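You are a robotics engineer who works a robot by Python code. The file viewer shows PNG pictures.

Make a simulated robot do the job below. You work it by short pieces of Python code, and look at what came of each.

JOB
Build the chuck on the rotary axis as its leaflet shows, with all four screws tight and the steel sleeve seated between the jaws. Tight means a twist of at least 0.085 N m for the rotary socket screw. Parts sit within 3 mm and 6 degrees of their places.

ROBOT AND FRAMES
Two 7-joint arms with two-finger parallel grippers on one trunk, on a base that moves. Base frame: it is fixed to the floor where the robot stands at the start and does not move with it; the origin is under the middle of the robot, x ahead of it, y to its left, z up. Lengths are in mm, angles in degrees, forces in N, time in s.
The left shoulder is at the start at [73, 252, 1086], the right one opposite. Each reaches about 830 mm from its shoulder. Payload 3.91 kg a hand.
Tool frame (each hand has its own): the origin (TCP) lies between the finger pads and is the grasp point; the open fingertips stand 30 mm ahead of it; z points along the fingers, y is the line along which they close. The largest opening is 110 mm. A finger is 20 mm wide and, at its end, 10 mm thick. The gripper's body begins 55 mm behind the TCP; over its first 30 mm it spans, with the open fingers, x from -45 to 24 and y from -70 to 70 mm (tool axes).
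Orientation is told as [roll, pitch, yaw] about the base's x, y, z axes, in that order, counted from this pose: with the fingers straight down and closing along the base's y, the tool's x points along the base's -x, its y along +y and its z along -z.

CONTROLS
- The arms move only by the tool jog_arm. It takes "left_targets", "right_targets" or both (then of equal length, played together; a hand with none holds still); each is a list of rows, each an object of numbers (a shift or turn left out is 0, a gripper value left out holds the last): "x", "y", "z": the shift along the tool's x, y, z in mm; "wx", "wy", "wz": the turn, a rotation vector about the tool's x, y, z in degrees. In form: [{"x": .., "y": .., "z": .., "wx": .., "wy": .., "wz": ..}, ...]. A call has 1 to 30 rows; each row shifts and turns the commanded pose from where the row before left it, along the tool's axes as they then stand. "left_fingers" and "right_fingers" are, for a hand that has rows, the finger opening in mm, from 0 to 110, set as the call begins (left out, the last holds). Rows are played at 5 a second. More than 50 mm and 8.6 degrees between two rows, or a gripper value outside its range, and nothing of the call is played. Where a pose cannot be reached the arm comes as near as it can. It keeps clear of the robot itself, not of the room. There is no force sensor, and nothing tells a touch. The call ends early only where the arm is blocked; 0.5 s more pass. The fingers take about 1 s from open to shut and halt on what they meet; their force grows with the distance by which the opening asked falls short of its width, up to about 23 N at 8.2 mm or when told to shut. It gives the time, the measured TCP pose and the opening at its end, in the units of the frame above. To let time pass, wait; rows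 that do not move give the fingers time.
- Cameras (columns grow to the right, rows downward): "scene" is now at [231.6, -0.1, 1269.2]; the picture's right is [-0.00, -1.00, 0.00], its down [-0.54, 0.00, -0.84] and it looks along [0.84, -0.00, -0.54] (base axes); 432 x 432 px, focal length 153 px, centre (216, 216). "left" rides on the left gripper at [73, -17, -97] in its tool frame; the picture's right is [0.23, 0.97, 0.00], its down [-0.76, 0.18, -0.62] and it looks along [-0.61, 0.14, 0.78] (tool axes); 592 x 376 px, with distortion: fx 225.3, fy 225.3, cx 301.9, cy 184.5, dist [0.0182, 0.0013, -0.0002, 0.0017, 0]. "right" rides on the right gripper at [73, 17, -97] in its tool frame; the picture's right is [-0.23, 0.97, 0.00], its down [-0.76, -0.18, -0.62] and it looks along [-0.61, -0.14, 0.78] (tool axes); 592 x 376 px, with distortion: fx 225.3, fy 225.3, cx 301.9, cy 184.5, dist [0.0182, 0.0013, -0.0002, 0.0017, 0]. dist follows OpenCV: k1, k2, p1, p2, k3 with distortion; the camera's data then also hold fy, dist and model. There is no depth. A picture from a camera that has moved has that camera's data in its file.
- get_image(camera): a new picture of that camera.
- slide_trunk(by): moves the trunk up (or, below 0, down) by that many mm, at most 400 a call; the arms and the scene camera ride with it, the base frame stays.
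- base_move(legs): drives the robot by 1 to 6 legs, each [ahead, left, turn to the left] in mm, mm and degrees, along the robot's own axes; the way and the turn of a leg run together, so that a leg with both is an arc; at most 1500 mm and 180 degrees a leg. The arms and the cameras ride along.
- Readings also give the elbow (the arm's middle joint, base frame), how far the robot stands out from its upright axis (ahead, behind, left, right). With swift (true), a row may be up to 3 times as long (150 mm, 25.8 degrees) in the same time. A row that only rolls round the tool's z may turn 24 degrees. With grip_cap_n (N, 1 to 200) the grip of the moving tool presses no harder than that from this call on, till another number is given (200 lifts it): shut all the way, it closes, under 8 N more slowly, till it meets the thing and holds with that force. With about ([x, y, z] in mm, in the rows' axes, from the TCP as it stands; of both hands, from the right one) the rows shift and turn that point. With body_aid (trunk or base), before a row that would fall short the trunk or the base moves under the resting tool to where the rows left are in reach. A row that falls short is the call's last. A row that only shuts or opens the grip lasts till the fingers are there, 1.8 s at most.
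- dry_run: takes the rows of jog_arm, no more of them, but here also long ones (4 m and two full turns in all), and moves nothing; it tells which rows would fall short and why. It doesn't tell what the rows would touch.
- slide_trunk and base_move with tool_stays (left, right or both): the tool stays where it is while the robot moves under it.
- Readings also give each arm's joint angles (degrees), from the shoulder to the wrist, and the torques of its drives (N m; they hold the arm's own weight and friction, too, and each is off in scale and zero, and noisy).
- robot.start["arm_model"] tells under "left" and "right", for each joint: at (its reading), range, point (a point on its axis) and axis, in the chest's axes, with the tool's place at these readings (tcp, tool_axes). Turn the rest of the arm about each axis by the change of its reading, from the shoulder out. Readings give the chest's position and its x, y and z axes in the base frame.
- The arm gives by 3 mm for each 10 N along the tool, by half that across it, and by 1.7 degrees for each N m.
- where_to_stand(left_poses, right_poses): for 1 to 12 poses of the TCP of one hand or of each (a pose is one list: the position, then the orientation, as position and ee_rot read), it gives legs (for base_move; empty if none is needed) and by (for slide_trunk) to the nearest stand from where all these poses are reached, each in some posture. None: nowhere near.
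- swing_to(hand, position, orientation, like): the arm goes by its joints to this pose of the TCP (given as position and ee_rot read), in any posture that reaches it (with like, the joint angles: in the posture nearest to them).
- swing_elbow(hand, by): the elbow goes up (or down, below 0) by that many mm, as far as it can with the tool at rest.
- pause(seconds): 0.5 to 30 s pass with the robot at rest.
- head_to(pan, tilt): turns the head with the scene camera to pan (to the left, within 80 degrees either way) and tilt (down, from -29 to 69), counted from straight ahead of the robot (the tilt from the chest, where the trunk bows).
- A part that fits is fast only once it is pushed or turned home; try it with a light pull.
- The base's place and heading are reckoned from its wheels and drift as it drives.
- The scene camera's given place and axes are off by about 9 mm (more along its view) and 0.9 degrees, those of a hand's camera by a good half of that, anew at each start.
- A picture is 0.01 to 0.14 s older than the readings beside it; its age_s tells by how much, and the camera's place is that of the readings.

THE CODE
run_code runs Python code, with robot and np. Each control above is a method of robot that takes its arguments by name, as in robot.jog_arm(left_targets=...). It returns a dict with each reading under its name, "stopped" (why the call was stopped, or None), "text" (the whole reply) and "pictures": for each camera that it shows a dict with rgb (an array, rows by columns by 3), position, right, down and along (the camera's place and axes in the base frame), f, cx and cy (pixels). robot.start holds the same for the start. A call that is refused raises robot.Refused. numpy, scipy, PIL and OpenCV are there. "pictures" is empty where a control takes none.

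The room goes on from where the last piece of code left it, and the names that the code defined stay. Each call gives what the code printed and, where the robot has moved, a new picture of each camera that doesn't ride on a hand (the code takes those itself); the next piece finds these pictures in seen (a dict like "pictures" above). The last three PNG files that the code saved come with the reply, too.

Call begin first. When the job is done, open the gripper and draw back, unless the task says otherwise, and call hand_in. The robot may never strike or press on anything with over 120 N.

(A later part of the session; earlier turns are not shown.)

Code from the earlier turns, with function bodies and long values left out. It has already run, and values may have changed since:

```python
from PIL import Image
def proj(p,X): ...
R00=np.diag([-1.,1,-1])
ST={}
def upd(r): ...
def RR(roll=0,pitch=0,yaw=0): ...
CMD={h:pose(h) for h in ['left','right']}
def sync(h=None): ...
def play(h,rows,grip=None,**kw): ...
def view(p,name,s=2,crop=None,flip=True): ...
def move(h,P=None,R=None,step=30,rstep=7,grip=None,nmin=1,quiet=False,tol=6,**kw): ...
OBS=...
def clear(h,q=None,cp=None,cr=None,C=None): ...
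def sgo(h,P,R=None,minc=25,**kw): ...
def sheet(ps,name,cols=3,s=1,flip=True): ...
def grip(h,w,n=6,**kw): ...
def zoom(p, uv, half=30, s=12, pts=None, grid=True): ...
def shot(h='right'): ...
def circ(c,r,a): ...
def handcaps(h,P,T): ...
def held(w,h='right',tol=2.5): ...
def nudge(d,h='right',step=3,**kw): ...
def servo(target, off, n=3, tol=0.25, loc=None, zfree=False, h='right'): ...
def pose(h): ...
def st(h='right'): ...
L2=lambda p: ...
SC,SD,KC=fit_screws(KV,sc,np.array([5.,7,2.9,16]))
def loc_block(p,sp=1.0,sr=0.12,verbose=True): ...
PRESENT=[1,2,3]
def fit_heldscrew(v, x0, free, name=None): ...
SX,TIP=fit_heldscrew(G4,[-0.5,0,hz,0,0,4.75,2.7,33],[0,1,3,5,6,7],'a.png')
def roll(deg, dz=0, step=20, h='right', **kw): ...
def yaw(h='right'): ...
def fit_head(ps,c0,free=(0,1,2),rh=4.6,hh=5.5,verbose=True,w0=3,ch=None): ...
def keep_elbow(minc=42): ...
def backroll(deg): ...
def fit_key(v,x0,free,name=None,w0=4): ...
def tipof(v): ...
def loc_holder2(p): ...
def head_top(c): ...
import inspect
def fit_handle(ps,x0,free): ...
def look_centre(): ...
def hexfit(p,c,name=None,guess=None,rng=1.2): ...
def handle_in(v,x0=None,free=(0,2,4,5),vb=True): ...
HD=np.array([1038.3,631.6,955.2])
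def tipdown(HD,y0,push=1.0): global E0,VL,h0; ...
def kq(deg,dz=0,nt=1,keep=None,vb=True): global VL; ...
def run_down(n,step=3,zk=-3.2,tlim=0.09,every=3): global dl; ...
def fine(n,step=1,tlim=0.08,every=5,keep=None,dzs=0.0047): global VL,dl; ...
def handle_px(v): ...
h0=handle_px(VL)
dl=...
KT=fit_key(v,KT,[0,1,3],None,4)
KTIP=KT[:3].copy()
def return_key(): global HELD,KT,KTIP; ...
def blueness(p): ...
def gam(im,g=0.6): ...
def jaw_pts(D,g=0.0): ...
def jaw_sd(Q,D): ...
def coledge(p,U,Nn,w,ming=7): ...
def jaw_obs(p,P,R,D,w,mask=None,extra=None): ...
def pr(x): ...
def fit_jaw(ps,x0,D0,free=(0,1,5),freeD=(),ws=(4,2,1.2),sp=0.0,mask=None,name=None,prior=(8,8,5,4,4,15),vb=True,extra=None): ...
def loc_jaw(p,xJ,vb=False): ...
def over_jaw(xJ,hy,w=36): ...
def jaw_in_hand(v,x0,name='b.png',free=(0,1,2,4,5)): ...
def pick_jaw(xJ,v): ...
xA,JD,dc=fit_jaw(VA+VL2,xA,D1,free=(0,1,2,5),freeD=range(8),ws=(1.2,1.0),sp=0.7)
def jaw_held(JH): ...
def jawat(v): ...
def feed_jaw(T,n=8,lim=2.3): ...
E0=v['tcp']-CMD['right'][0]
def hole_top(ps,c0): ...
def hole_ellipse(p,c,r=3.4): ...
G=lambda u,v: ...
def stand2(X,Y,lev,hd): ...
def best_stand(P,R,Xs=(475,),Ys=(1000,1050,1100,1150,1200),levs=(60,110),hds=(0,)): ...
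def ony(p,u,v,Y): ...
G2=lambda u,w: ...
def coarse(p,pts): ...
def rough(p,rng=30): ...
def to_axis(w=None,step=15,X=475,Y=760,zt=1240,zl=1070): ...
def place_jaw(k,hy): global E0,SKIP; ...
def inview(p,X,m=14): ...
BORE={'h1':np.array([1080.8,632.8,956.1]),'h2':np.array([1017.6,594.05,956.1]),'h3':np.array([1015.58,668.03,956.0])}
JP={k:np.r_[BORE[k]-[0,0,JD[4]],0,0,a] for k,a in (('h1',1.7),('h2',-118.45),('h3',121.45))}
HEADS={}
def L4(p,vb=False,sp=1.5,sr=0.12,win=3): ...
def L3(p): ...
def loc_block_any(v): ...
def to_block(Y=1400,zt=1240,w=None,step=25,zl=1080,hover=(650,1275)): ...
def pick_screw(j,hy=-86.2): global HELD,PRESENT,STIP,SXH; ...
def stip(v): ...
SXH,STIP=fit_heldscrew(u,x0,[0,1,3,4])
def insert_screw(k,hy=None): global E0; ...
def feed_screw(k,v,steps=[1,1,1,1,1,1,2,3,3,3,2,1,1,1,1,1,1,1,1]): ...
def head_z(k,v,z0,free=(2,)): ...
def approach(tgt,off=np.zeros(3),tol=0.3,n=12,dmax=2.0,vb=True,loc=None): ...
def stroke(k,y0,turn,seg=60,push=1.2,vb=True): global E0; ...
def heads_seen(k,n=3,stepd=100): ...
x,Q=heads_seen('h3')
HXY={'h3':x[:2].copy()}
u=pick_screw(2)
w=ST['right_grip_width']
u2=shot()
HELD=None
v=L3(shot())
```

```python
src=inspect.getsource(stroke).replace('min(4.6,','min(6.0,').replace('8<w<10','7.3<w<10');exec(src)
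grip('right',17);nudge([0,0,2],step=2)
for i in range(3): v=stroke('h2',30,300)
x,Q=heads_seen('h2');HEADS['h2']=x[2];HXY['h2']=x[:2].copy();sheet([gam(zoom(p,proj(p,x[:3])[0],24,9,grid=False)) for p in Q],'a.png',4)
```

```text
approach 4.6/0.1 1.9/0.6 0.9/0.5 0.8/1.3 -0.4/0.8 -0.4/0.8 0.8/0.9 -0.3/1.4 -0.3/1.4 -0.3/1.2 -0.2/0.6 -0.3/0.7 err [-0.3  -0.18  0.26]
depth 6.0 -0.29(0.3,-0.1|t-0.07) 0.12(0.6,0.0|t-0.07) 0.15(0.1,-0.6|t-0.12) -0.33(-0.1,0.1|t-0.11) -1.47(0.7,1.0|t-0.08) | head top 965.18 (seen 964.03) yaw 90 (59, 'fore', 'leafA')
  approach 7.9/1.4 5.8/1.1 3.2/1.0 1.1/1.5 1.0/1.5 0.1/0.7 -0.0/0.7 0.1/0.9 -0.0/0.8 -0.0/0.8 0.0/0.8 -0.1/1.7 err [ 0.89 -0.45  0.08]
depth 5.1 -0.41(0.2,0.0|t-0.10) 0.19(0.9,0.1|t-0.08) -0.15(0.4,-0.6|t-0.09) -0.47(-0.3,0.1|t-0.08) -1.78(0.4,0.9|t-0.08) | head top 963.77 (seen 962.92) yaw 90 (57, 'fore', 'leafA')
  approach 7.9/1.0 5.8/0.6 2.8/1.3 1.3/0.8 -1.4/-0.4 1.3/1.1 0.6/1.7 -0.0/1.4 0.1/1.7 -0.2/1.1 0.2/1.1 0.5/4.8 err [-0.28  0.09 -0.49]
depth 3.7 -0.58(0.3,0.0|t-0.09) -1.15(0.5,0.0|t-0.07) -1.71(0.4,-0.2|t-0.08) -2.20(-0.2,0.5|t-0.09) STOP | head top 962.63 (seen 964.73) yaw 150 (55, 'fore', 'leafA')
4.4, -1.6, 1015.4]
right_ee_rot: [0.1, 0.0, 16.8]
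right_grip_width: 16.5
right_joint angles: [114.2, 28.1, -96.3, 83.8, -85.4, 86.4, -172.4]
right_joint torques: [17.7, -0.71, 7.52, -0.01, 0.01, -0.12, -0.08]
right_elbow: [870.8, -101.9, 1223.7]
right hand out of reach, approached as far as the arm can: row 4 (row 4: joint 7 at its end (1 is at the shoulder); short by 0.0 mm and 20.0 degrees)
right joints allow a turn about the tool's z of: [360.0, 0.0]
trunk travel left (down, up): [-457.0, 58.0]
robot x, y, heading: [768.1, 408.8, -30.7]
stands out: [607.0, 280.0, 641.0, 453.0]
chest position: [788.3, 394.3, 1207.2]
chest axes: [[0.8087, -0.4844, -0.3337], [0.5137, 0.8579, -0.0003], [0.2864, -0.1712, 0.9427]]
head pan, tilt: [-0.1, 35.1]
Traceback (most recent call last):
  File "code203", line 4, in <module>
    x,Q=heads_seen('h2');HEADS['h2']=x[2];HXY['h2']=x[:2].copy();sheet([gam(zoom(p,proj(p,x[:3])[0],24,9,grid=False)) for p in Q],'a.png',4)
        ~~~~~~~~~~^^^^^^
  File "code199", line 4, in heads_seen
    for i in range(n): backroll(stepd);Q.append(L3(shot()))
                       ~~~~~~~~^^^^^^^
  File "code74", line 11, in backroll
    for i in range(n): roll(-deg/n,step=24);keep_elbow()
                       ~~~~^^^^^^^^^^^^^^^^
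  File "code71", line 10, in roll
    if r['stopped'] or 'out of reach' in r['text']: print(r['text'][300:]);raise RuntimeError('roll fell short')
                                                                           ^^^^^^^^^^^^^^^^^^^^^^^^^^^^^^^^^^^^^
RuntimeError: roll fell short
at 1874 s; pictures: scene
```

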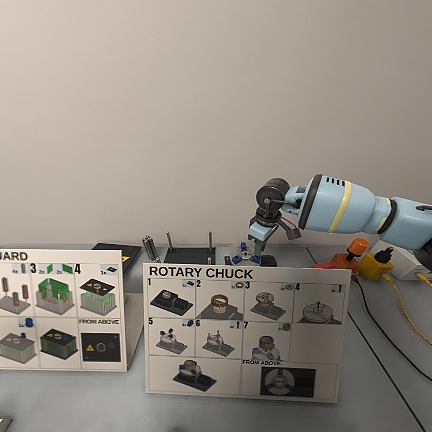

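```python
print(clear('right'));r=play('right',[dict(wz=20),dict(wz=20),dict(wz=15)]);upd(robot.swing_elbow(hand='right',by=120));sync('right');print(yaw());st()
Q=[]
for y in (0,-80,-170,-250):
    roll((yaw()-y)%360 if (yaw()-y)%360<300 else (yaw()-y)%360-360);keep_elbow();move('right',None,RR(0,0,y),quiet=True);Q.append(L4(shot(),True))
x=fit_head(Q,np.r_[BORE['h2'][:2],963.3],rh=4.6,hh=5.3);HEADS['h2']=x[2];HXY['h2']=x[:2].copy();sheet([gam(zoom(p,proj(p,x[:3])[0],24,9,grid=False)) for p in Q],'a.png',4)
print(fit_jaw(Q,JP['h2'],JD,free=range(6),ws=(2,1.2))[0]-JP['h2']);backroll(245)
```

```text
[(28, 'fore', 'leafA'), (58, 'cam', 'leafA'), (69, 'body', 'wall'), (73, 'body', 'wall')]
-7.301972442569551
  elbow [ 802.65  418.05 1342.2 ] q [139.8, 16.1, -138.1, 84.1, -51.8, 60.0, -128.2] [(57, 'cam', 'leafA'), (62, 'cable', 'leafA'), (82, 'fore', 'leafA')]
L4 ['fl', 'fr', 'S'] 175 [29, 7, 9, 29, 26] corr [ 0.57 -0.26  0.99 -0.06  0.04  0.07] sd [0.14 0.12 0.19] mad 0.37
L4 ['br', 'S'] 177 [4, 10, 8] corr [ 1.58  0.07 -0.1  -0.33  0.22  0.29] sd [0.21 0.16 0.23] mad 0.38
L4 ['fr', 'L', 'S'] 178 [12, 6, 20, 25] corr [ 1.97  0.06  1.8  -0.14 -0.16  0.01] sd [0.14 0.12 0.25] mad 0.48
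L4 [] 174 [5, 7, 10] corr [ 1.55 -0.06  0.47 -0.02 -0.06  0.18] sd [0.17 0.19 0.32] mad 0.37
head [1017.67  594.17  963.58    4.6     5.3 ] n 97 mad 0.28
jaw [1017.43  593.98  937.4     1.59    0.36 -118.3 ]  n [52, 78, 74, 60] mad px 0.26 sd [0.05 0.05 0.09 0.23 0.28 0.17]
[-0.17 -0.07 -0.16  1.59  0.36  0.15]
at 1890 s; pictures: scene, a.png
```

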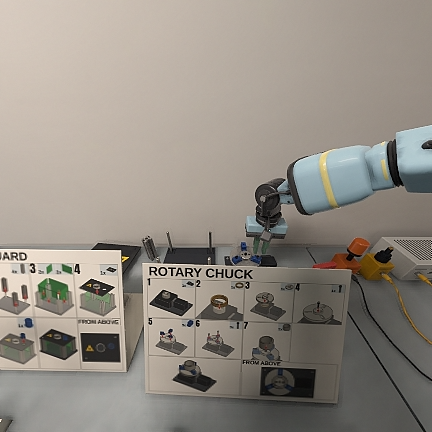

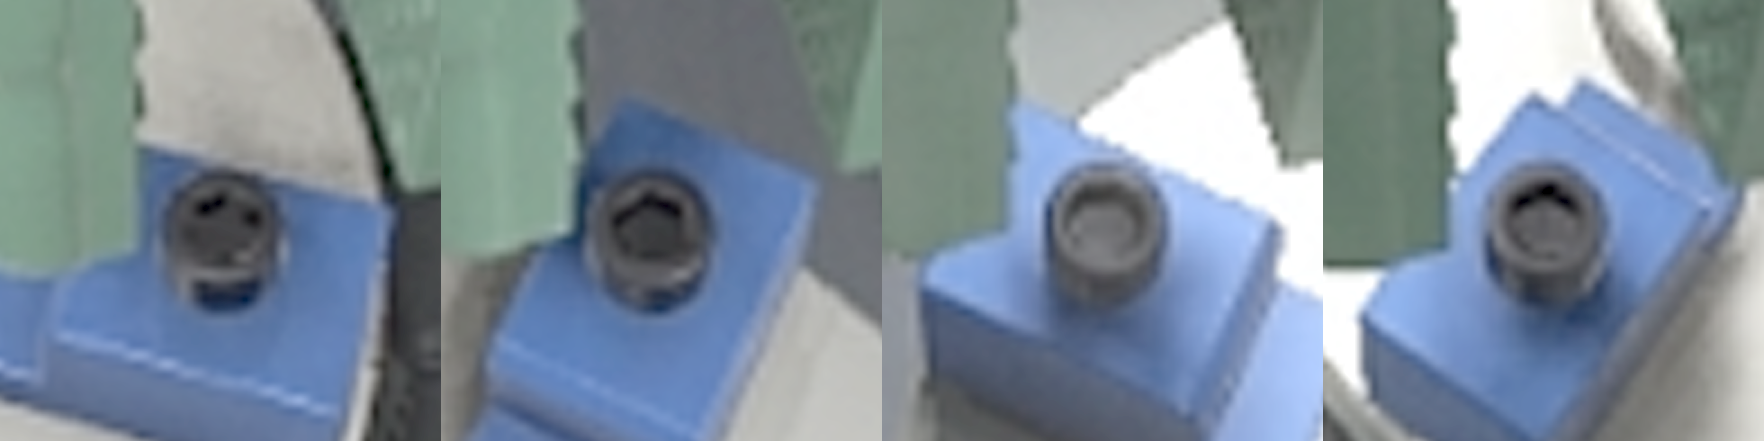

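```python
def pick_screw(j,hy=-86.2,h=22.5):
    global PRESENT,HELD,SXH,STIP
    R=RR(0,0,hy);lb=lambda p:loc_block(p,verbose=False)
    sgo('right',SC[j]+[0,0,75],R,quiet=True,grip=30,minc=8);v=servo(SC[j]+[0,0,42],[0,0,0],2,loc=lb)
    v=approach(SC[j]+[0,0,h],tol=0.35,dmax=3,n=9,loc=lb);print(clear('right')[:2],v['tcp']-CMD['right'][0]);V0=v
    print('grip',grip('right',0,8));w=ST['right_grip_width']
    if not 7.5<w<10: raise RuntimeError('grip')
    for d in (6,12,25): nudge([0,0,d],step=3);held(w,tol=1)
    PRESENT=[k for k in PRESENT if k!=j];u=shot();x0=SX.copy();x0[2]=SC[j][2]-V0['tcp'][2];x0[3:5]=0
    SXH,STIP=fit_heldscrew(u,x0,[0,1,3,4],'b.png');HELD=np.array([[x,y,z] for x in(-6,6) for y in(-6,6) for z in(-58,-20)],float);return u
q=to_block(Y=1360,zt=1240,hover=(650,1255));u=pick_screw(3,h=24.2);view(u,'a.png',2)
```

```text
base [ 268.88 1365.47] -1.0
coarse (np.float32(120.72462), np.float64(-6.0), np.float64(4.5))
block [3] [0, 1, 2] corr [-0.33 -0.53 -0.29  0.02 -0.01 -0.22] mad 0.21 tcp [ 642.59 1261.08 1080.52]
block [3] [0, 1, 2] corr [ 0.01 -0.06 -0.14  0.02 -0.01 -0.09] mad 0.18 tcp [ 642.6  1261.02 1080.38]
anchored by [-6.31  3.91  0.  ] 0
   point [ 650.97 1231.05  979.06] error [ -1.65   1.01 -31.95]
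   point [ 648.84 1233.32  949.04] error [ 0.48 -1.26 -1.93]
  approach 19.8/1.0 5.6/0.5 1.5/0.6 1.3/0.3 -0.2/0.2 -0.2/1.5 -0.3/-0.2 err [-0.05 -0.27  0.34]
[(1, 'body', 'keyL'), (18, 'body', 'keyL')] [ 1.03  0.68 -0.77]
grip 9.0
screw [ -0.07   0.03 -23.86  -1.18  -2.19   4.44   2.92  33.9 ] tip [  1.23  -0.67 -57.73] n 24 mad px 0.1
at 1921 s; pictures: scene, b.png, a.png
```

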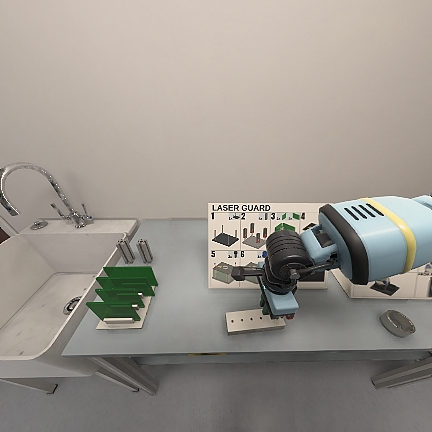

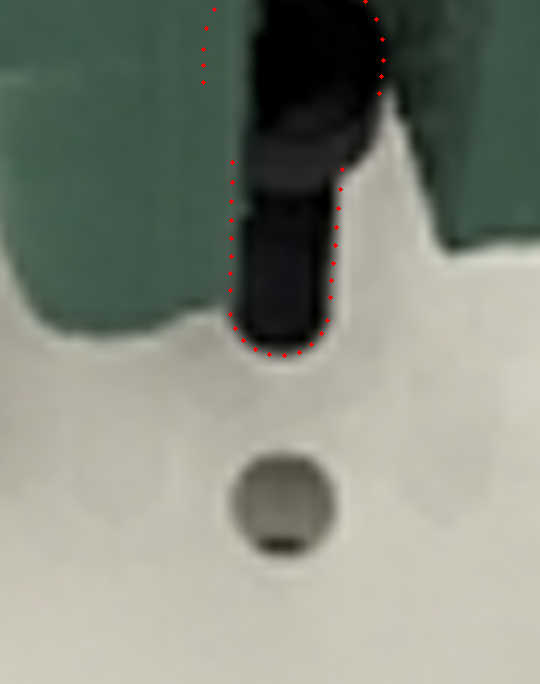

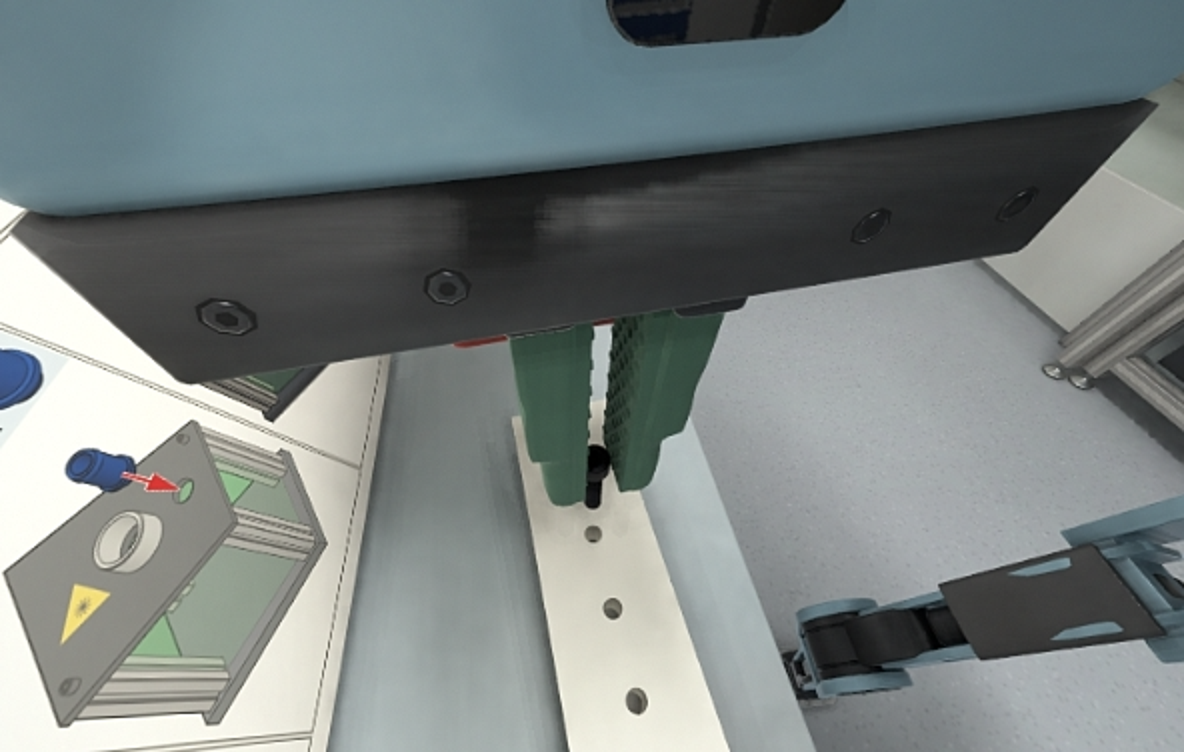

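```python
w=ST['right_grip_width'];v=to_axis(w=w,zt=1250,zl=1075);u2=shot();print(fit_heldscrew(u2,SXH,[0,1,3,4])[1])
v=insert_screw('h1',10);sheet([gam(zoom(p,(296,125),(26,32),12,grid=False)) for p in (u,u2,v)],'a.png',3)
```

```text
base [485.48 751.75] 0.2
rough (np.float32(201.4516), np.float64(-6.0), np.float64(-3.0))
locate ['fl', 'fr', 'br', 'S'] edges [22, 7, 12, 27, 27] corr [ 2.72 -0.75  0.16  0.1  -0.06  0.29] sd [0.3  0.27 0.22] maxres 0.09 tcp [1027.09  586.79 1076.4 ] tcp-cmd [-0.91 -3.21  1.4 ]
locate ['fl', 'fr', 'br', 'S'] edges [21, 7, 12, 27, 28] corr [ 0.01 -0.03  0.02  0.01  0.    0.01] sd [0.28 0.26 0.21] maxres 0.08 tcp [1027.1   586.76 1076.41] tcp-cmd [-0.9  -3.24  1.41]
anchored by [-3.27 -3.78  0.  ] 0.29
  elbow [ 797.31  407.23 1370.9 ] q [146.1, 19.0, -136.5, 84.8, -49.3, 66.4, -137.2] [(74, 'cam', 'leafA'), (87, 'wrist', 'wall'), (89, 'cable', 'leafA')]
screw [  0.04  -0.01 -23.86  -0.85  -1.64   4.44   2.92  33.9 ] tip [  1.02  -0.51 -57.75] n 18 mad px 0.07
[  1.02  -0.51 -57.75]
   point [1084.22  633.7   981.28] error [ -3.42  -0.9  -17.18]
   point [1080.38  632.59  965.94] error [ 0.42  0.21 -1.84]
   point [1081.13  634.16  959.06] error [-0.33 -1.36  0.04]
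   point [1081.21  632.27  959.08] error [-0.41  0.53  0.02]
   point [1079.96  632.3   959.16] error [ 0.84  0.5  -0.06]
   point [1081.13  633.06  959.29] error [-0.33 -0.26 -0.19]
   point [1079.82  633.33  958.88] error [ 0.98 -0.53  0.22]
   point [1081.93  632.94  959.25] error [-1.13 -0.14 -0.15]
   point [1080.61  632.22  959.32] error [ 0.19  0.58 -0.22]
tip [-0.07 -0.69  2.3 ] lag [ 0.08 -0.39  0.07] fingertips 30.0 9.0
tip [-0.12 -0.69  0.73] lag [-0.07 -0.75 -0.49] fingertips 28.5 9.0
tip [0.03 0.18 0.89] lag [ 0.03 -0.13  0.66] fingertips 28.6 9.0
tip [-0.07  0.27 -0.4 ] lag [-0.03  0.04  0.38] fingertips 27.3 9.0
tip [ 0.07  0.29 -1.83] lag [ 0.68  0.22 -0.04] fingertips 25.9 9.0
tip [-0.07  0.33 -1.6 ] lag [0.56 0.41 1.19] fingertips 26.1 9.0
tip [ 0.09 -0.   -4.09] lag [0.67 0.27 0.7 ] fingertips 23.6 9.0
tip [-0.01  0.   -7.52] lag [0.62 0.24 0.27] fingertips 20.2 9.0
tip [ -0.7   -0.69 -11.04] lag [ 0.04 -0.43 -0.24] fingertips 16.7 9.0
tip [ -0.72  -0.4  -13.42] lag [-0.39 -0.45  0.37] fingertips 14.3 9.0
tip [ -0.06   0.41 -16.26] lag [ 0.01  0.16 -0.47] fingertips 11.5 9.0
tip [ -0.09   0.28 -17.15] lag [-0.07  0.21 -0.36] fingertips 10.6 9.0
tip [ -0.16   0.21 -18.27] lag [-0.16  0.29 -0.48] fingertips 9.5 9.0
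tip [ -0.01   0.2  -18.3 ] lag [-0.12  0.37  0.49] fingertips 9.4 9.0
tip [  0.64   0.43 -19.84] lag [ 0.59  0.7  -0.05] fingertips 7.9 9.0
tip [  0.56  -0.42 -21.02] lag [ 0.72  0.09 -0.23] fingertips 6.7 9.0
tip [  0.65  -0.37 -20.94] lag [ 1.14 -0.06  0.85] fingertips 6.8 9.0
tip [  0.64  -0.82 -23.19] lag [ 1.2  -0.8  -0.41] fingertips 4.5 8.5
tip [  0.71  -0.77 -23.27] lag [ 1.51 -1.07  0.52] fingertips 4.5 8.4
at 1958 s; pictures: scene, a.png
```

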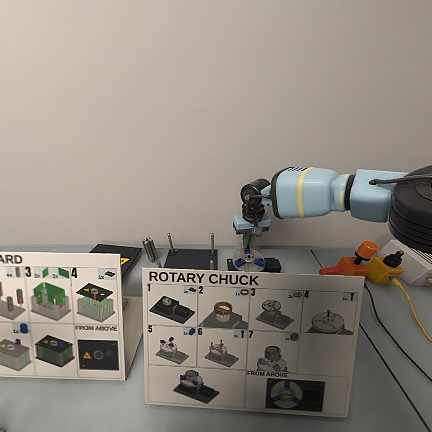

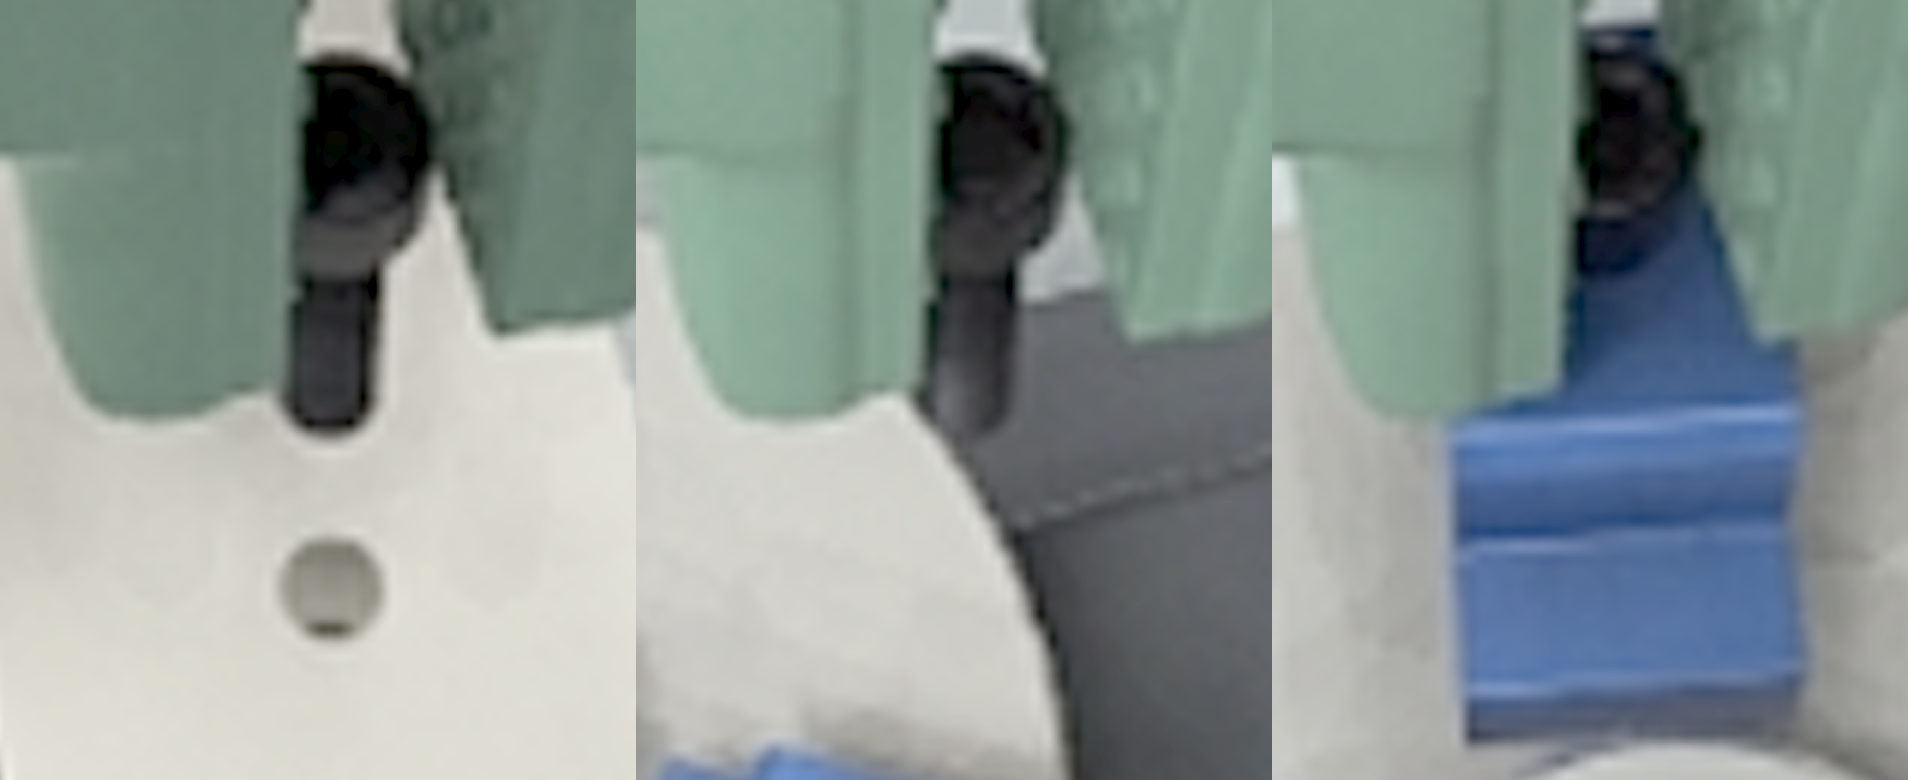

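```python
print(grip('right',16));HELD=None;nudge([0,0,2],step=2);HEADS['h1']=966.6
for y in (28,-32): print(y,clear('right',C=handcaps('right',np.r_[BORE['h1'][:2],990],RR(0,0,y)))[0])
def short_strokes(k,n,y0=28,turn=60,push=1.2):
    B=BORE[k]
    for i in range(n):
        zt=HEADS[k];depth=min(5.8,zt-B[2]-3.0)
        if abs(yaw()-y0)>0.5: roll(yaw()-y0,step=20)
        if [c for c in clear('right') if c[1].startswith('fore') and c[2]!='wall' and c[0]<35] or ST['right_joint angles'][6]<-164:
            nudge([0,0,8],step=2);upd(robot.swing_elbow(hand='right',by=90))
        v=approach(np.r_[B[:2],zt+30-depth],tol=0.45,n=6 if i else 9,vb=False);zs=head_z(k,v,zt)[2]
        w=grip('right',0,5);v=L3(shot());z0=v['tcp'][2]
        if not 7.3<w<10: raise RuntimeError('grip %s'%w)
        nudge([0,0,-push],step=1);roll(turn,dz=-1.7*turn/360);t=ST['right_joint torques'][6];v=L3(shot())
        print('seen %.2f'%zs,'tips %.1f'%(z0-30-B[2]),'dz %.2f'%(v['tcp'][2]-z0),'xy',(v['tcp']-B)[:2],'t7',t,'w',w,clear('right')[0])
        nudge([0,0,push+0.5],step=1);grip('right',16,3);HEADS[k]=max(zt-1.7*turn/360,963.4)
    return v
v=short_strokes('h1',13);view(v,'a.png',2)
```

```text
15.6
28 (13, 'body', 'wall')
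-32 (11, 'body', 'wall')
seen 968.16 tips 5.0 dz 0.03 xy [ 0.39 -0.15] t7 -0.07 w 8.1 (11, 'body', 'wall')
seen 967.98 tips 4.7 dz -0.08 xy [-0.1  -0.02] t7 -0.05 w 8.5 (12, 'body', 'wall')
seen 968.24 tips 4.7 dz 0.12 xy [ 0.22 -0.13] t7 -0.07 w 8.3 (12, 'body', 'wall')
seen 968.03 tips 3.7 dz -0.19 xy [ 0.35 -0.16] t7 -0.08 w 8.5 (11, 'body', 'wall')
seen 968.15 tips 3.4 dz 0.05 xy [ 0.19 -0.11] t7 -0.09 w 8.5 (12, 'body', 'wall')
seen 962.84 tips 3.5 dz -0.08 xy [ 0.22 -0.15] t7 -0.09 w 8.6 (12, 'body', 'wall')
time_s: 2012.2
left_position: [1237.4, 655.6, 1195.5]
left_ee_rot: [-0.3, -14.3, -30.8]
left_grip_width: 109.9
left_joint angles: [87.5, 113.2, -34.9, 132.6, -65.4, 95.7, -152.8]
left_joint torques: [2.83, 4.75, 3.37, -1.82, -0.3, 0.03, 0.08]
left_elbow: [1028.6, 915.2, 1267.8]
right_position: [1245.8, -7.3, 990.8]
right_ee_rot: [0.1, -0.2, -3.0]
right_grip_width: 15.4
right_joint angles: [121.0, 14.6, -116.5, 65.2, -69.1, 73.9, -162.5]
right_joint torques: [18.73, 0.09, 6.05, -1.4, -0.04, -0.15
Traceback (most recent call last):
  File "code207", line 10, in short_strokes
    v=approach(np.r_[B[:2],zt+30-depth],tol=0.45,n=6 if i else 9,vb=False);zs=head_z(k,v,zt)[2]
  File "code198", line 7, in approach
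    d=e*[0.8,0.8,0.7];d[2]=max(d[2],-max(dmax,-e[2]-6));nudge(d,step=2)
                                                        ~~~~~^^^^^^^^^^
  File "code44", line 2, in nudge
    def nudge(d,h='right',step=3,**kw): return move(h,CMD[h][0]+np.array(d,float),step=step,quiet=True,**kw)
                                               ~~~~^^^^^^^^^^^^^^^^^^^^^^^^^^^^^^^^^^^^^^^^^^^^^^^^^^^^^^^^^
  File "code8", line 13, in move
    print(r['text'][:500]); sync(h); raise RuntimeError('move fell short')
                                     ^^^^^^^^^^^^^^^^^^^^^^^^^^^^^^^^^^^^^
RuntimeError: move fell short
at 2012 s; pictures: scene
```

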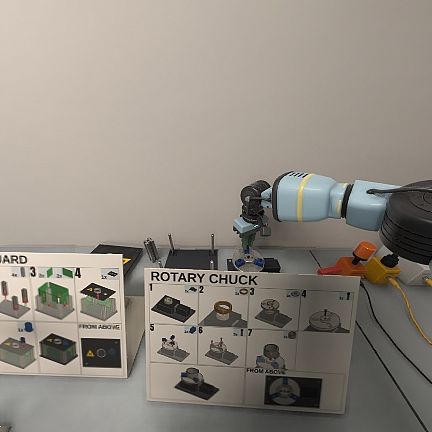

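```python
p=shot();v=L4(p,True);print(p['tcp'],v['tcp'],v['tcp']-BORE['h1'],yaw(),ST['right_joint torques'],clear('right'),HEADS)
a=np.radians(np.arange(0,360,30));view(v,'a.png',2)
Image.fromarray(gam(zoom(v,(296,135),(36,36),12,proj(v,np.r_[circ(np.r_[BORE['h1'][:2],966.6],4.6,a)]),grid=False))[::-1,::-1]).save('b.png')
```

```text
L4 ['br', 'L', 'S'] 152 [12, 3, 29, 4, 10] corr [ 0.45  0.37 -0.05  0.08  0.01 -0.06] sd [0.07 0.08 0.16] mad 0.29
[1079.92  631.83  990.5 ] [1080.38  632.2   990.45] [-0.42 -0.6  34.35] 27.89172057973881 [18.73, 0.09, 6.05, -1.4, -0.04, -0.15, -0.12] [(15, 'body', 'wall'), (20, 'body', 'wall'), (22, 'wrist', 'wall'), (38, 'fore2', 'wall')] {'h3': 963.3, 'h2': np.float64(963.5808282378542), 'h1': 964.9000000000002}
at 2012 s; pictures: a.png, b.png
```

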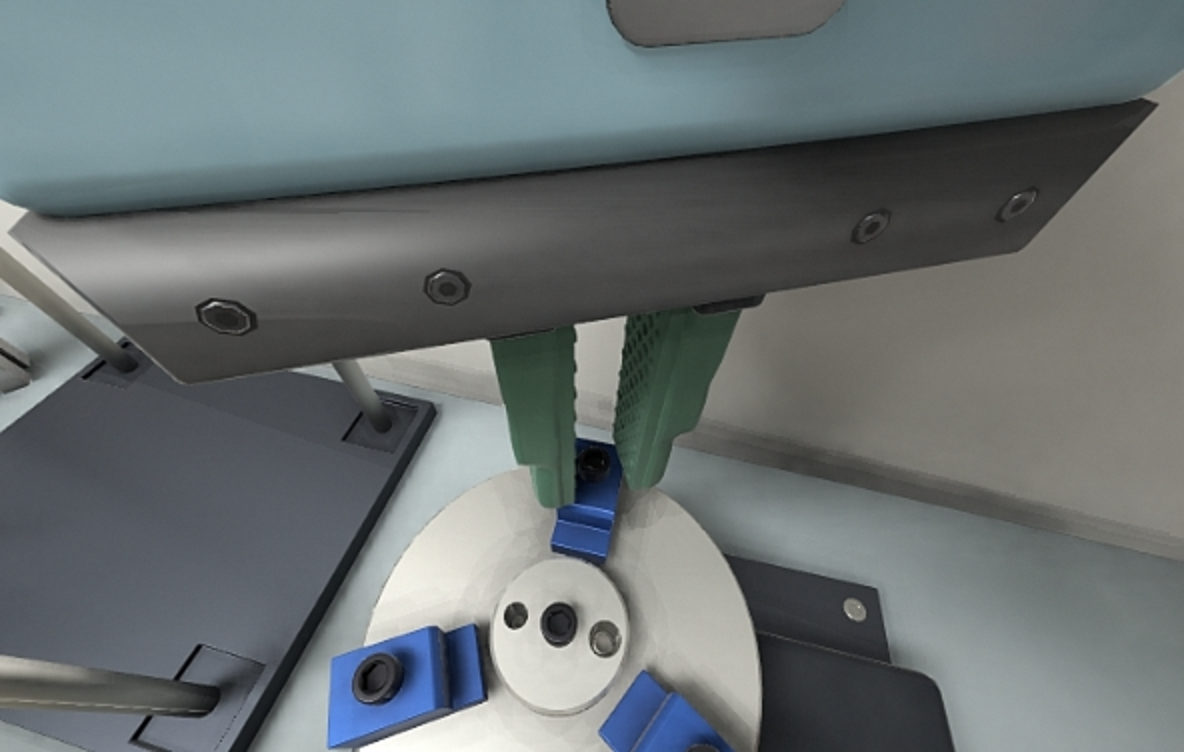

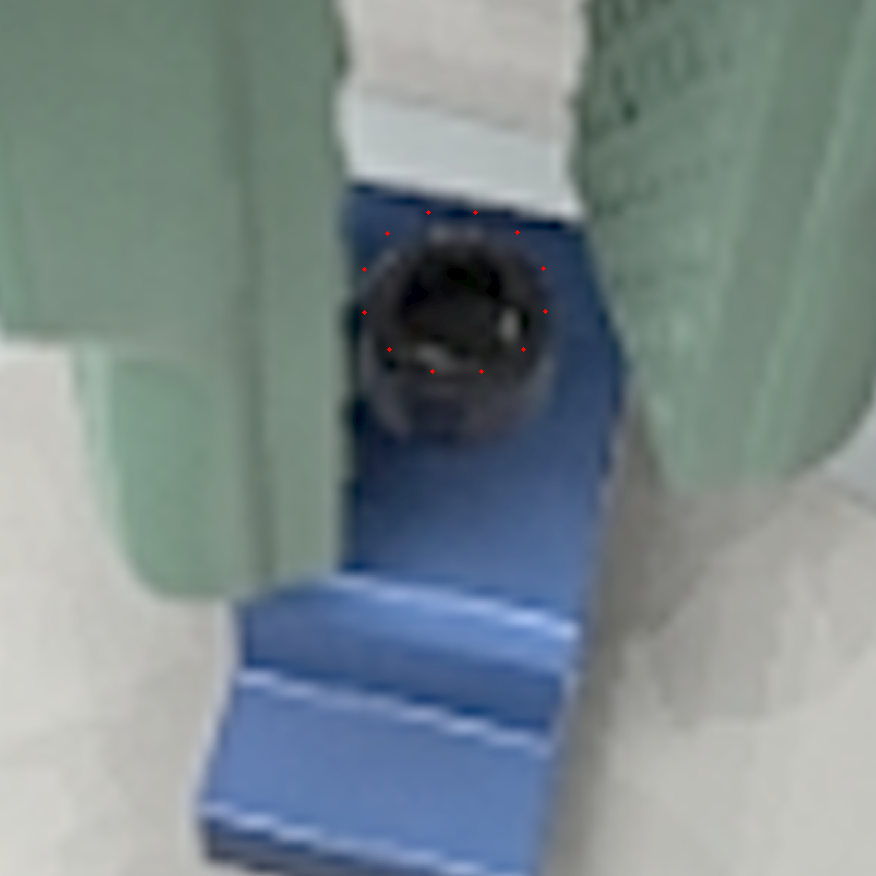

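```python
def psync(): CMD['right']=(pose('right')[0],CMD['right'][1])
move('right',None,RR(0,0,28),quiet=True)
exec(inspect.getsource(short_strokes).replace("        v=approach(","        psync();v=approach(").replace("print('seen %.2f'%zs,","print(v['tcp']-CMD['right'][0],"))
v=short_strokes('h1',7)
nudge([0,0,20],step=4);psync();Q=[]
for P,y in (([1080,640,1012],0),([1075,690,1010],0),([1075,575,1010],0),([1060,640,1010],-60)):
    sgo('right',P,RR(0,0,y),quiet=True,minc=10,step=15);Q.append(L3(shot()))
x=fit_head(Q,np.r_[BORE['h1'][:2],963.4],rh=4.6,hh=5.3,w0=2);sheet([gam(zoom(p,proj(p,x[:3])[0],24,9,proj(p,circ(x[:3],4.6,a)),grid=False)) for p in Q],'a.png',4)
```

```text
[2.24 0.06 1.53] tips 3.8 dz -0.05 xy [ 0.38 -0.17] t7 -0.08 w 8.6 (11, 'body', 'wall')
[0.49 0.47 0.97] tips 3.2 dz -0.06 xy [ 0.48 -0.19] t7 -0.08 w 8.6 (11, 'body', 'wall')
[ 0.55 -0.37  1.75] tips 2.9 dz -0.08 xy [ 0.17 -0.04] t7 -0.08 w 8.4 (11, 'body', 'wall')
[-0.02  0.63  0.9 ] tips 2.8 dz -0.12 xy [-0.21  0.14] t7 -0.08 w 8.6 (12, 'body', 'wall')
[0.98 0.91 1.88] tips 3.2 dz -0.23 xy [-0.02  0.17] t7 -0.09 w 8.3 (11, 'body', 'wall')
[ 2.28 -0.1   1.37] tips 3.2 dz -0.09 xy [ 0.33 -0.13] t7 -0.07 w 8.4 (12, 'body', 'wall')
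[ 0.28 -0.05  2.79] tips 2.6 dz 0.09 xy [-0.09  0.14] t7 -0.09 w 8.3 (11, 'body', 'wall')
head [1081.    632.66  963.69    4.6     5.3 ] n 81 mad 0.14
at 2075 s; pictures: scene, a.png
```

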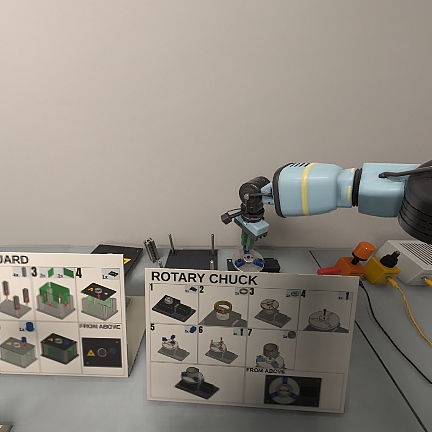

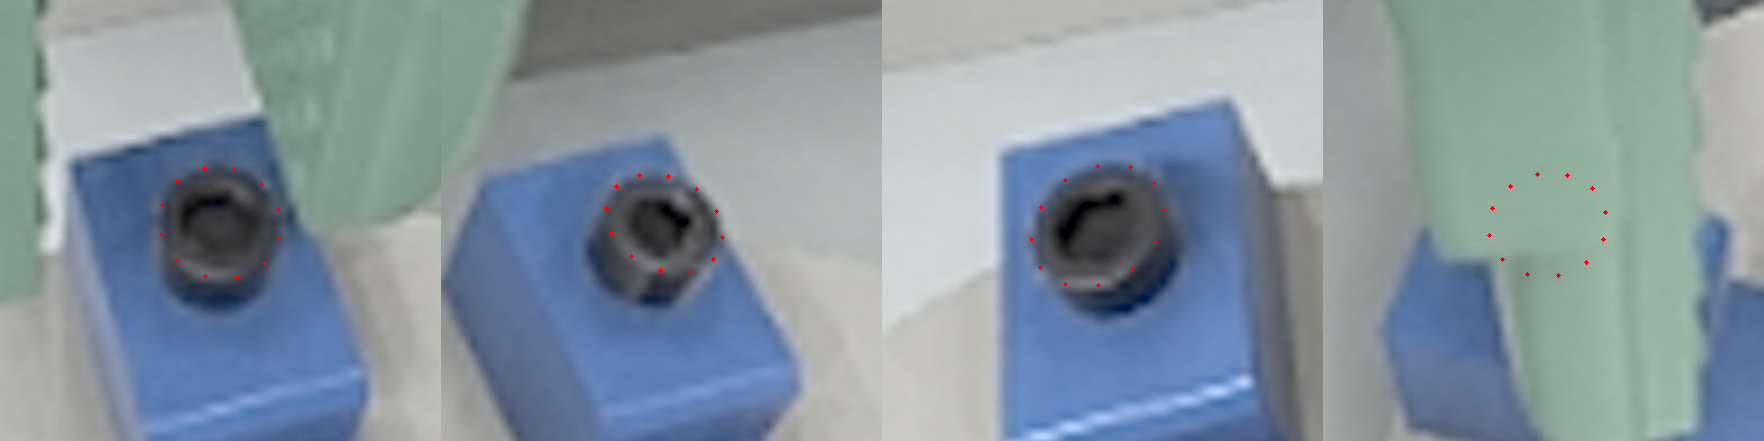

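```python
HEADS['h1']=x[2];HXY['h1']=x[:2].copy();HEX={}
for k,P,y in (('h1',[1088,655,1003],0),('h2',[1068,615,1003],0),('h3',[1066,690,1003],0)):
    sgo('right',np.array(P)+[0,0,8],RR(0,0,y),quiet=True,minc=10,step=15);sgo('right',P,quiet=True,minc=10);p=L3(shot());HEX[k]=hexfit(p,np.r_[HXY[k],HEADS[k]-0.2],rng=0.7);nudge([0,0,8])
q=to_block(Y=1400,zt=1240,hover=(650,1235))
def take_key(zg=974.5):
    global KT,KTIP,HELD,h0
    Vh=[]
    for P,y in (([655,1215,1040],0),([652.9,1186,1030],3.7)):
        sgo('right',P,RR(0,0,y),quiet=True,minc=12,grip=40);Vh.append(loc_holder2(shot()))
    X=fit_handle(Vh,[652.5,1185.9,974.8,0.1,0.1,3.7,37.1,8.43,9.24,4.45],[0,1,5]);OBS.pop('keyL',None)
    sgo('right',[X[0],X[1],1000],RR(0,0,X[5]),quiet=True,step=10);psync()
    v=approach(np.array([0.5*(X[0]+652.9),X[1],zg]),loc=loc_holder2,dmax=4,n=8)
    print(grip('right',0));v=loc_holder2(shot());L=v['tcp'][2]-865.2
    for d in (10,15,15,15,20): nudge([0,0,d],step=4);held(17.3,tol=1)
    v=loc_holder2(shot());KT=fit_key(v,np.array([0,0,-L-0.4,0,0,2.38]),[0,1],'b.png',3);KTIP=KT[:3].copy()
    HELD=np.array([[x,y,z] for x in(-4,4) for y in(-4,4) for z in(-112,-20)],float);return v
v=take_key();view(v,'a.png',2)
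```

```text
hex corner dir 2, offset [0.6 0.4] err 0.26 (worst 0.28)
hex corner dir 52, offset [-0.7  0.7] err 0.31 (worst 0.33)
hex corner dir 34, offset [ 0.2 -0.1] err 0.17 (worst 0.33)
base [ 253.88 1413.12] 0.49
coarse (np.float32(125.26418), np.float64(0.0), np.float64(6.0))
block [] [0, 1, 2, 3] corr [ 0.4   0.51  0.    0.02 -0.   -0.15] mad 0.26 tcp [ 648.73 1239.08 1079.38]
block [] [0, 1, 2, 3] corr [-0.06 -0.05 -0.06  0.02  0.   -0.12] mad 0.21 tcp [ 648.67 1239.03 1079.31]
anchored by [0.34 6.46 0.  ] 0
handle [ 652.87 1186.18  974.8     0.1     0.1     3.59   37.1     8.43    9.24    4.45] mad 0.22 151
  approach 25.8/0.7 7.3/0.1 4.1/-0.1 1.1/0.2 -0.2/-0.3 0.9/-1.0 -0.3/0.2 -0.3/0.2 err [-0.41  0.38  0.3 ]
17.5
key [   0.33    0.44 -109.47    0.      0.      2.38] n 19 mad px 0.04
at 2114 s; pictures: scene, b.png, a.png
```

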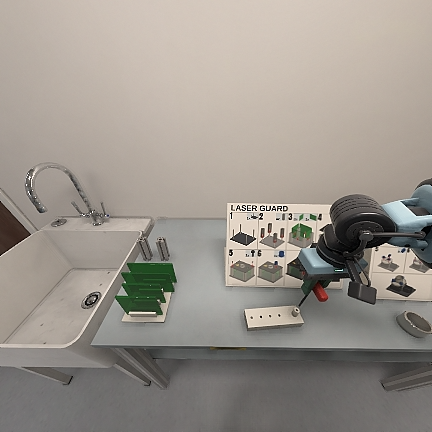

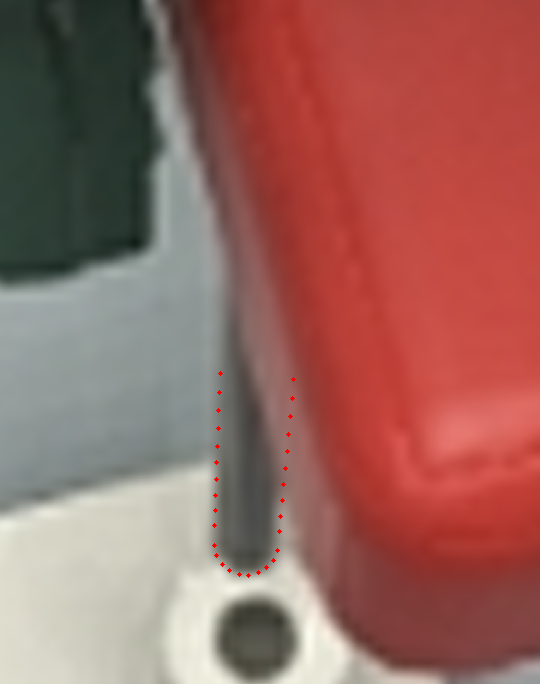

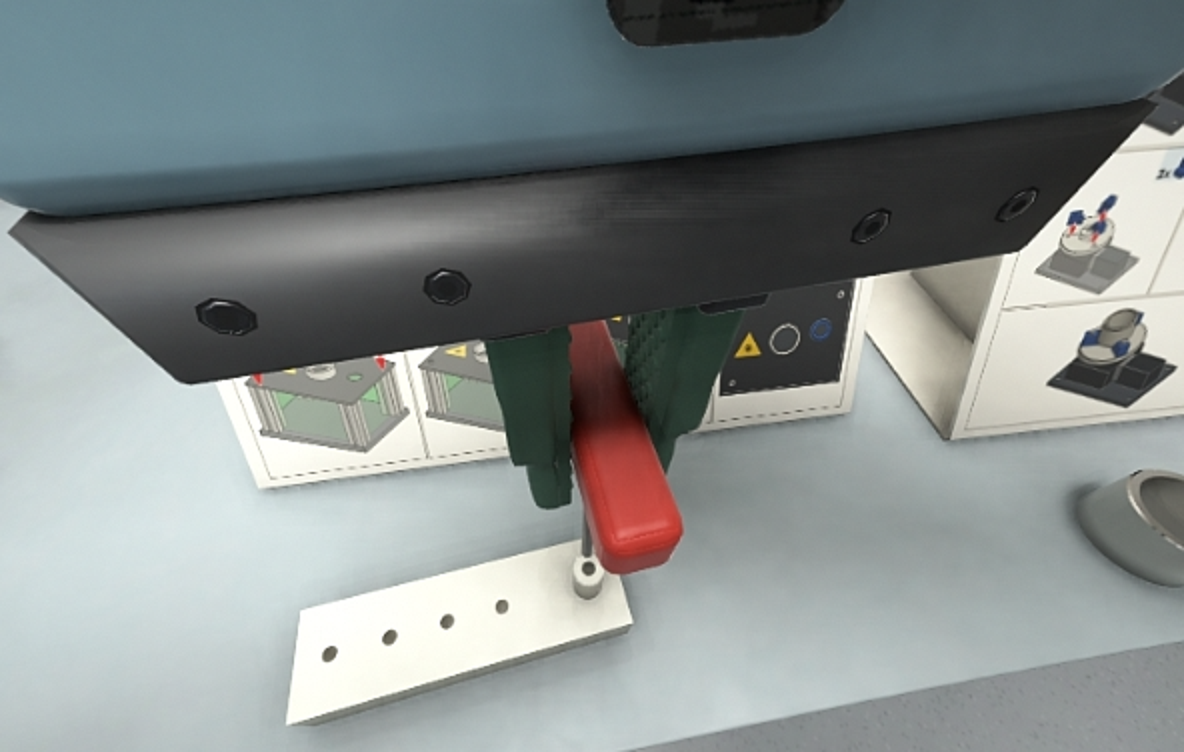

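```python
v=to_axis(w=17.4,zt=1290,zl=1120);held(17.4)
def probe(zsurf,nmax=14):
    v=L3(shot());zs=[v['tcp'][2]];c0=CMD['right'][0][2]
    for i in range(nmax):
        nudge([0,0,-0.8],step=0.8);zs.append(L3(shot())['tcp'][2]);lag=(zs[-1]-zs[0])-(CMD['right'][0][2]-c0)
        if lag>2.2: break
    print(np.array(zs));nudge([0,0,8],step=2);return zsurf-np.median(zs[-3:])
def remeasure_key(at=(1026,631.4),zs=948.45,y=10):
    global KT,KTIP,h0
    P=CMD['right'][0]
    if P[2]+KTIP[2]<970: nudge([0,0,972-P[2]-KTIP[2]],step=5)
    sgo('right',[at[0],at[1],972-KTIP[2]],RR(0,0,y),step=8,quiet=True,minc=12);psync()
    v=approach(np.array([at[0],at[1],zs+3.5]),KTIP,tol=0.8,n=4,dmax=4,vb=False);psync()
    KT[2]=probe(zs);nudge([0,0,14],step=4);nudge([-12,0,0],step=4);v=L3(shot());KT=fit_key(v,KT,[0,1,3],None,4);KTIP=KT[:3].copy();h0=handle_px(v)
remeasure_key()
def enter(k,y0,maxturn=66,push=1.6):
    global E0,VL,h0,dl,HD
    HD=np.r_[HXY[k],HEADS[k]];R2=RR(0,0,y0);P=CMD['right'][0]
    if P[2]+KTIP[2]<HD[2]+4: nudge([0,0,HD[2]+6-P[2]-KTIP[2]],step=2)
    sgo('right',HD+[0,0,7]-R2@R00@KTIP,R2,step=10,quiet=True,minc=8);psync()
    v=approach(HD+[0,0,2],KTIP,tol=0.3,n=8,vb=False);psync();v=L3(shot());E0=v['tcp']-CMD['right'][0];VL=v;h0=handle_px(v);dl=np.zeros(3)
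    v,t,d=kq(0,HD[2]-0.7-tipof(v)[2],keep=HD,vb=False);v,t,d=kq(0,-2.4,keep=HD);turned=0
    while tipof(v)[2]>HD[2]-2.4 and turned<maxturn: v,t,d=kq(3,keep=HD,vb=False);turned+=3
    if tipof(v)[2]>HD[2]-2.4: print('NOT IN',tipof(v)-HD);return None
    v,t,d=kq(0,-(0.8+push),vb=False);print('in at yaw %.0f'%yaw(),'tip',tipof(v)-HD,'lag',v['tcp']-CMD['right'][0]-E0);return v
HEADS={k:z-0.3 for k,z in HEADS.items()};HEADS['h3']=963.15
v=enter('h3',13)
```

```text
base [489.97 771.36] 2.09
rough (np.float32(182.74875), np.float64(-3.0), np.float64(-7.5))
locate ['fl', 'fr', 'S'] edges [21, 7, 8, 27, 27] corr [ 2.14 -0.81 -0.48  0.21  0.07 -0.19] sd [0.43 0.42 0.36] maxres 0.12 tcp [1027.53  582.77 1116.9 ] tcp-cmd [-0.47 -7.23 -3.1 ]
locate ['fl', 'fr', 'S'] edges [21, 7, 8, 26, 27] corr [ 0.06 -0.03 -0.02  0.01  0.02 -0.  ] sd [0.39 0.37 0.34] maxres 0.13 tcp [1027.59  582.74 1116.88] tcp-cmd [-0.41 -7.26 -3.12]
anchored by [-0.8  -8.35  0.  ] -0.19
  elbow [ 786.76  416.63 1405.8 ] q [152.5, 21.6, -142.1, 87.4, -44.3, 67.8, -141.0] [(83, 'wrist', 'wall'), (88, 'body', 'wall'), (88, 'fore2', 'wall')]
[1062.65 1062.47 1061.29 1059.93 1059.24 1059.24 1059.23 1059.17 1059.22]
key [  -2.1     0.77 -110.77   -0.72    0.      2.38] n 17 mad px 0.09
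13.0 tip [ 0.12 -0.12  0.41] grip 17.5 q7 -136.4 t7 [-0.1] hdl [-0.02 -0.  ]
NOT IN [ 0.26  0.07 -1.76]
at 2161 s; pictures: scene
```

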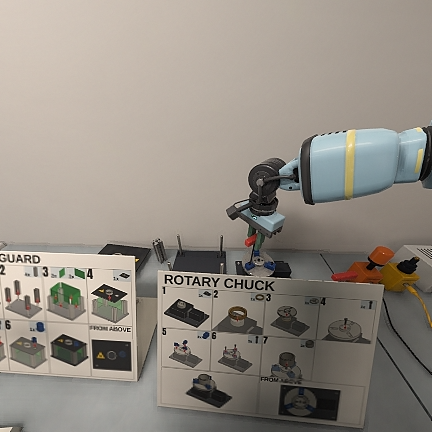

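```python
v0=L3(shot());print(tipof(v0)-HD,v0['tcp']-CMD['right'][0]-E0,handle_px(v0)-h0)
nudge([0,0,14],step=2);sgo('right',[1030,632,1090],RR(0,0,10),quiet=True,step=10)
def clean_tip(name=None):
    global KT,KTIP
    out=[]
    for P in ([1003,631,1072],[1001,626,1066]):
        sgo('right',P,RR(0,0,10),quiet=True,step=8,minc=12);v=L3(shot());out.append(fit_key(v,KT,[0,1],name,3))
    KT=np.mean(out,0);KTIP=KT[:3].copy();return v
sgo('right',[1003,631,1090],RR(0,0,10),quiet=True,step=10);KT[3]=0
v=clean_tip('b.png');Image.fromarray(gam(zoom(v0,(296,105),(26,26),14,proj(v0,np.r_[circ(HD,4.6,a),[tipof(v0)]]),grid=False))[::-1,::-1]).save('a.png')
```

```text
[ 0.28  0.09 -1.77] [-0.5  -0.2   1.34] [-1.31  0.55 -0.36]
key [   1.85    0.04 -110.77    0.      0.      2.38] n 17 mad px 0.09
key [   1.87    0.05 -110.77    0.      0.      2.38] n 16 mad px 0.14
at 2168 s; pictures: scene, b.png, a.png
```

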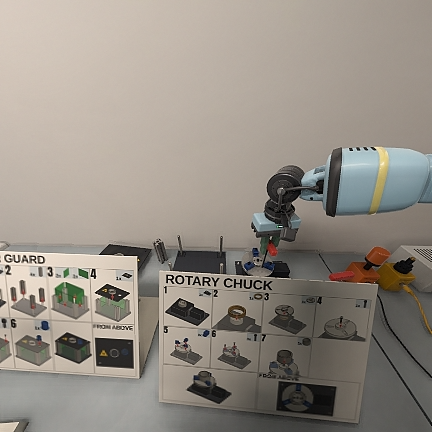

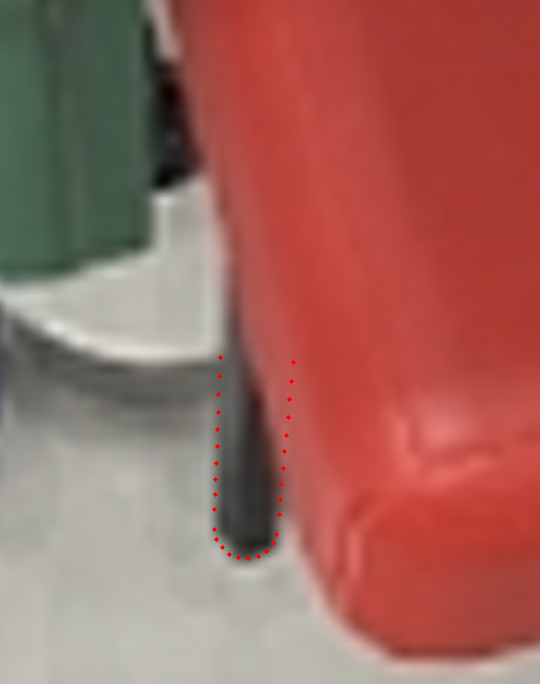

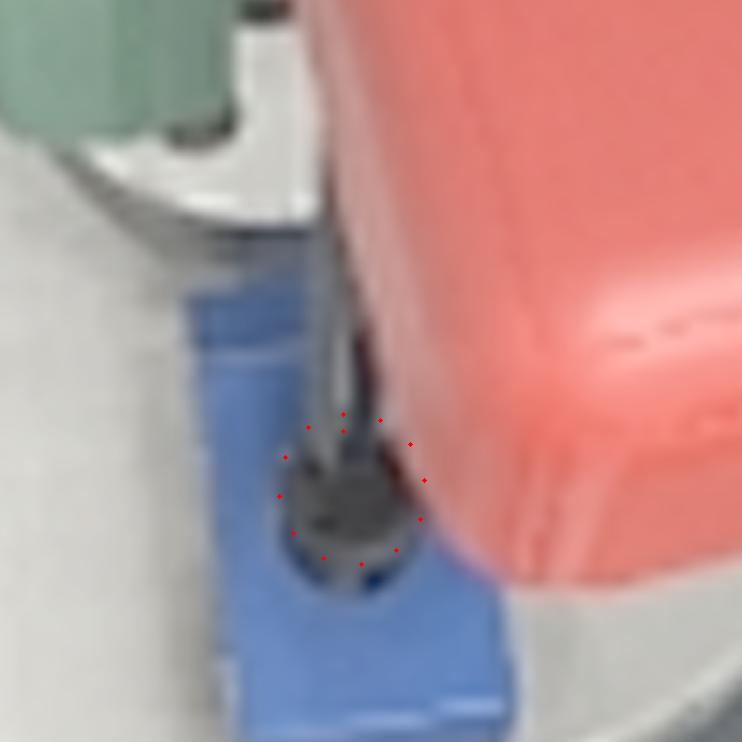

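```python
def remeasure_key(at=(1026,631.4),zs=948.45,y=10):
    global KT,KTIP,h0
    P=CMD['right'][0]
    if P[2]+KTIP[2]<972: nudge([0,0,975-P[2]-KTIP[2]],step=5)
    sgo('right',[at[0],at[1],975-KTIP[2]],RR(0,0,y),step=8,quiet=True,minc=8);psync()
    v=approach(np.array([at[0],at[1],zs+3.5]),KTIP,tol=0.8,n=4,dmax=4,vb=False);psync()
    KT[2]=probe(zs);KTIP=KT[:3].copy();sgo('right',[1002,629,958-KTIP[2]],quiet=True,step=8,minc=12);psync()
    v=L3(shot());KT=fit_key(v,KT,[0,1],'b.png',3);KTIP=KT[:3].copy();h0=handle_px(v);nudge([0,0,17],step=6)
nudge([0,0,15],step=5);remeasure_key();v=enter('h3',13)
```

```text
[1064.14 1062.97 1061.69 1061.6  1060.44 1059.23 1058.85 1057.7  1057.43 1057.44 1057.41 1057.43 1057.41]
key [   1.33    0.2  -108.96    0.      0.      2.38] n 16 mad px 0.09
13.0 tip [ 0.4   0.45 -3.06] grip 17.5 q7 -133.9 t7 [-0.14] hdl [ 0.02 -0.01]
in at yaw 13 tip [ 0.37  0.51 -3.16] lag [-0.14  0.4   2.33]
at 2188 s; pictures: scene, b.png
```

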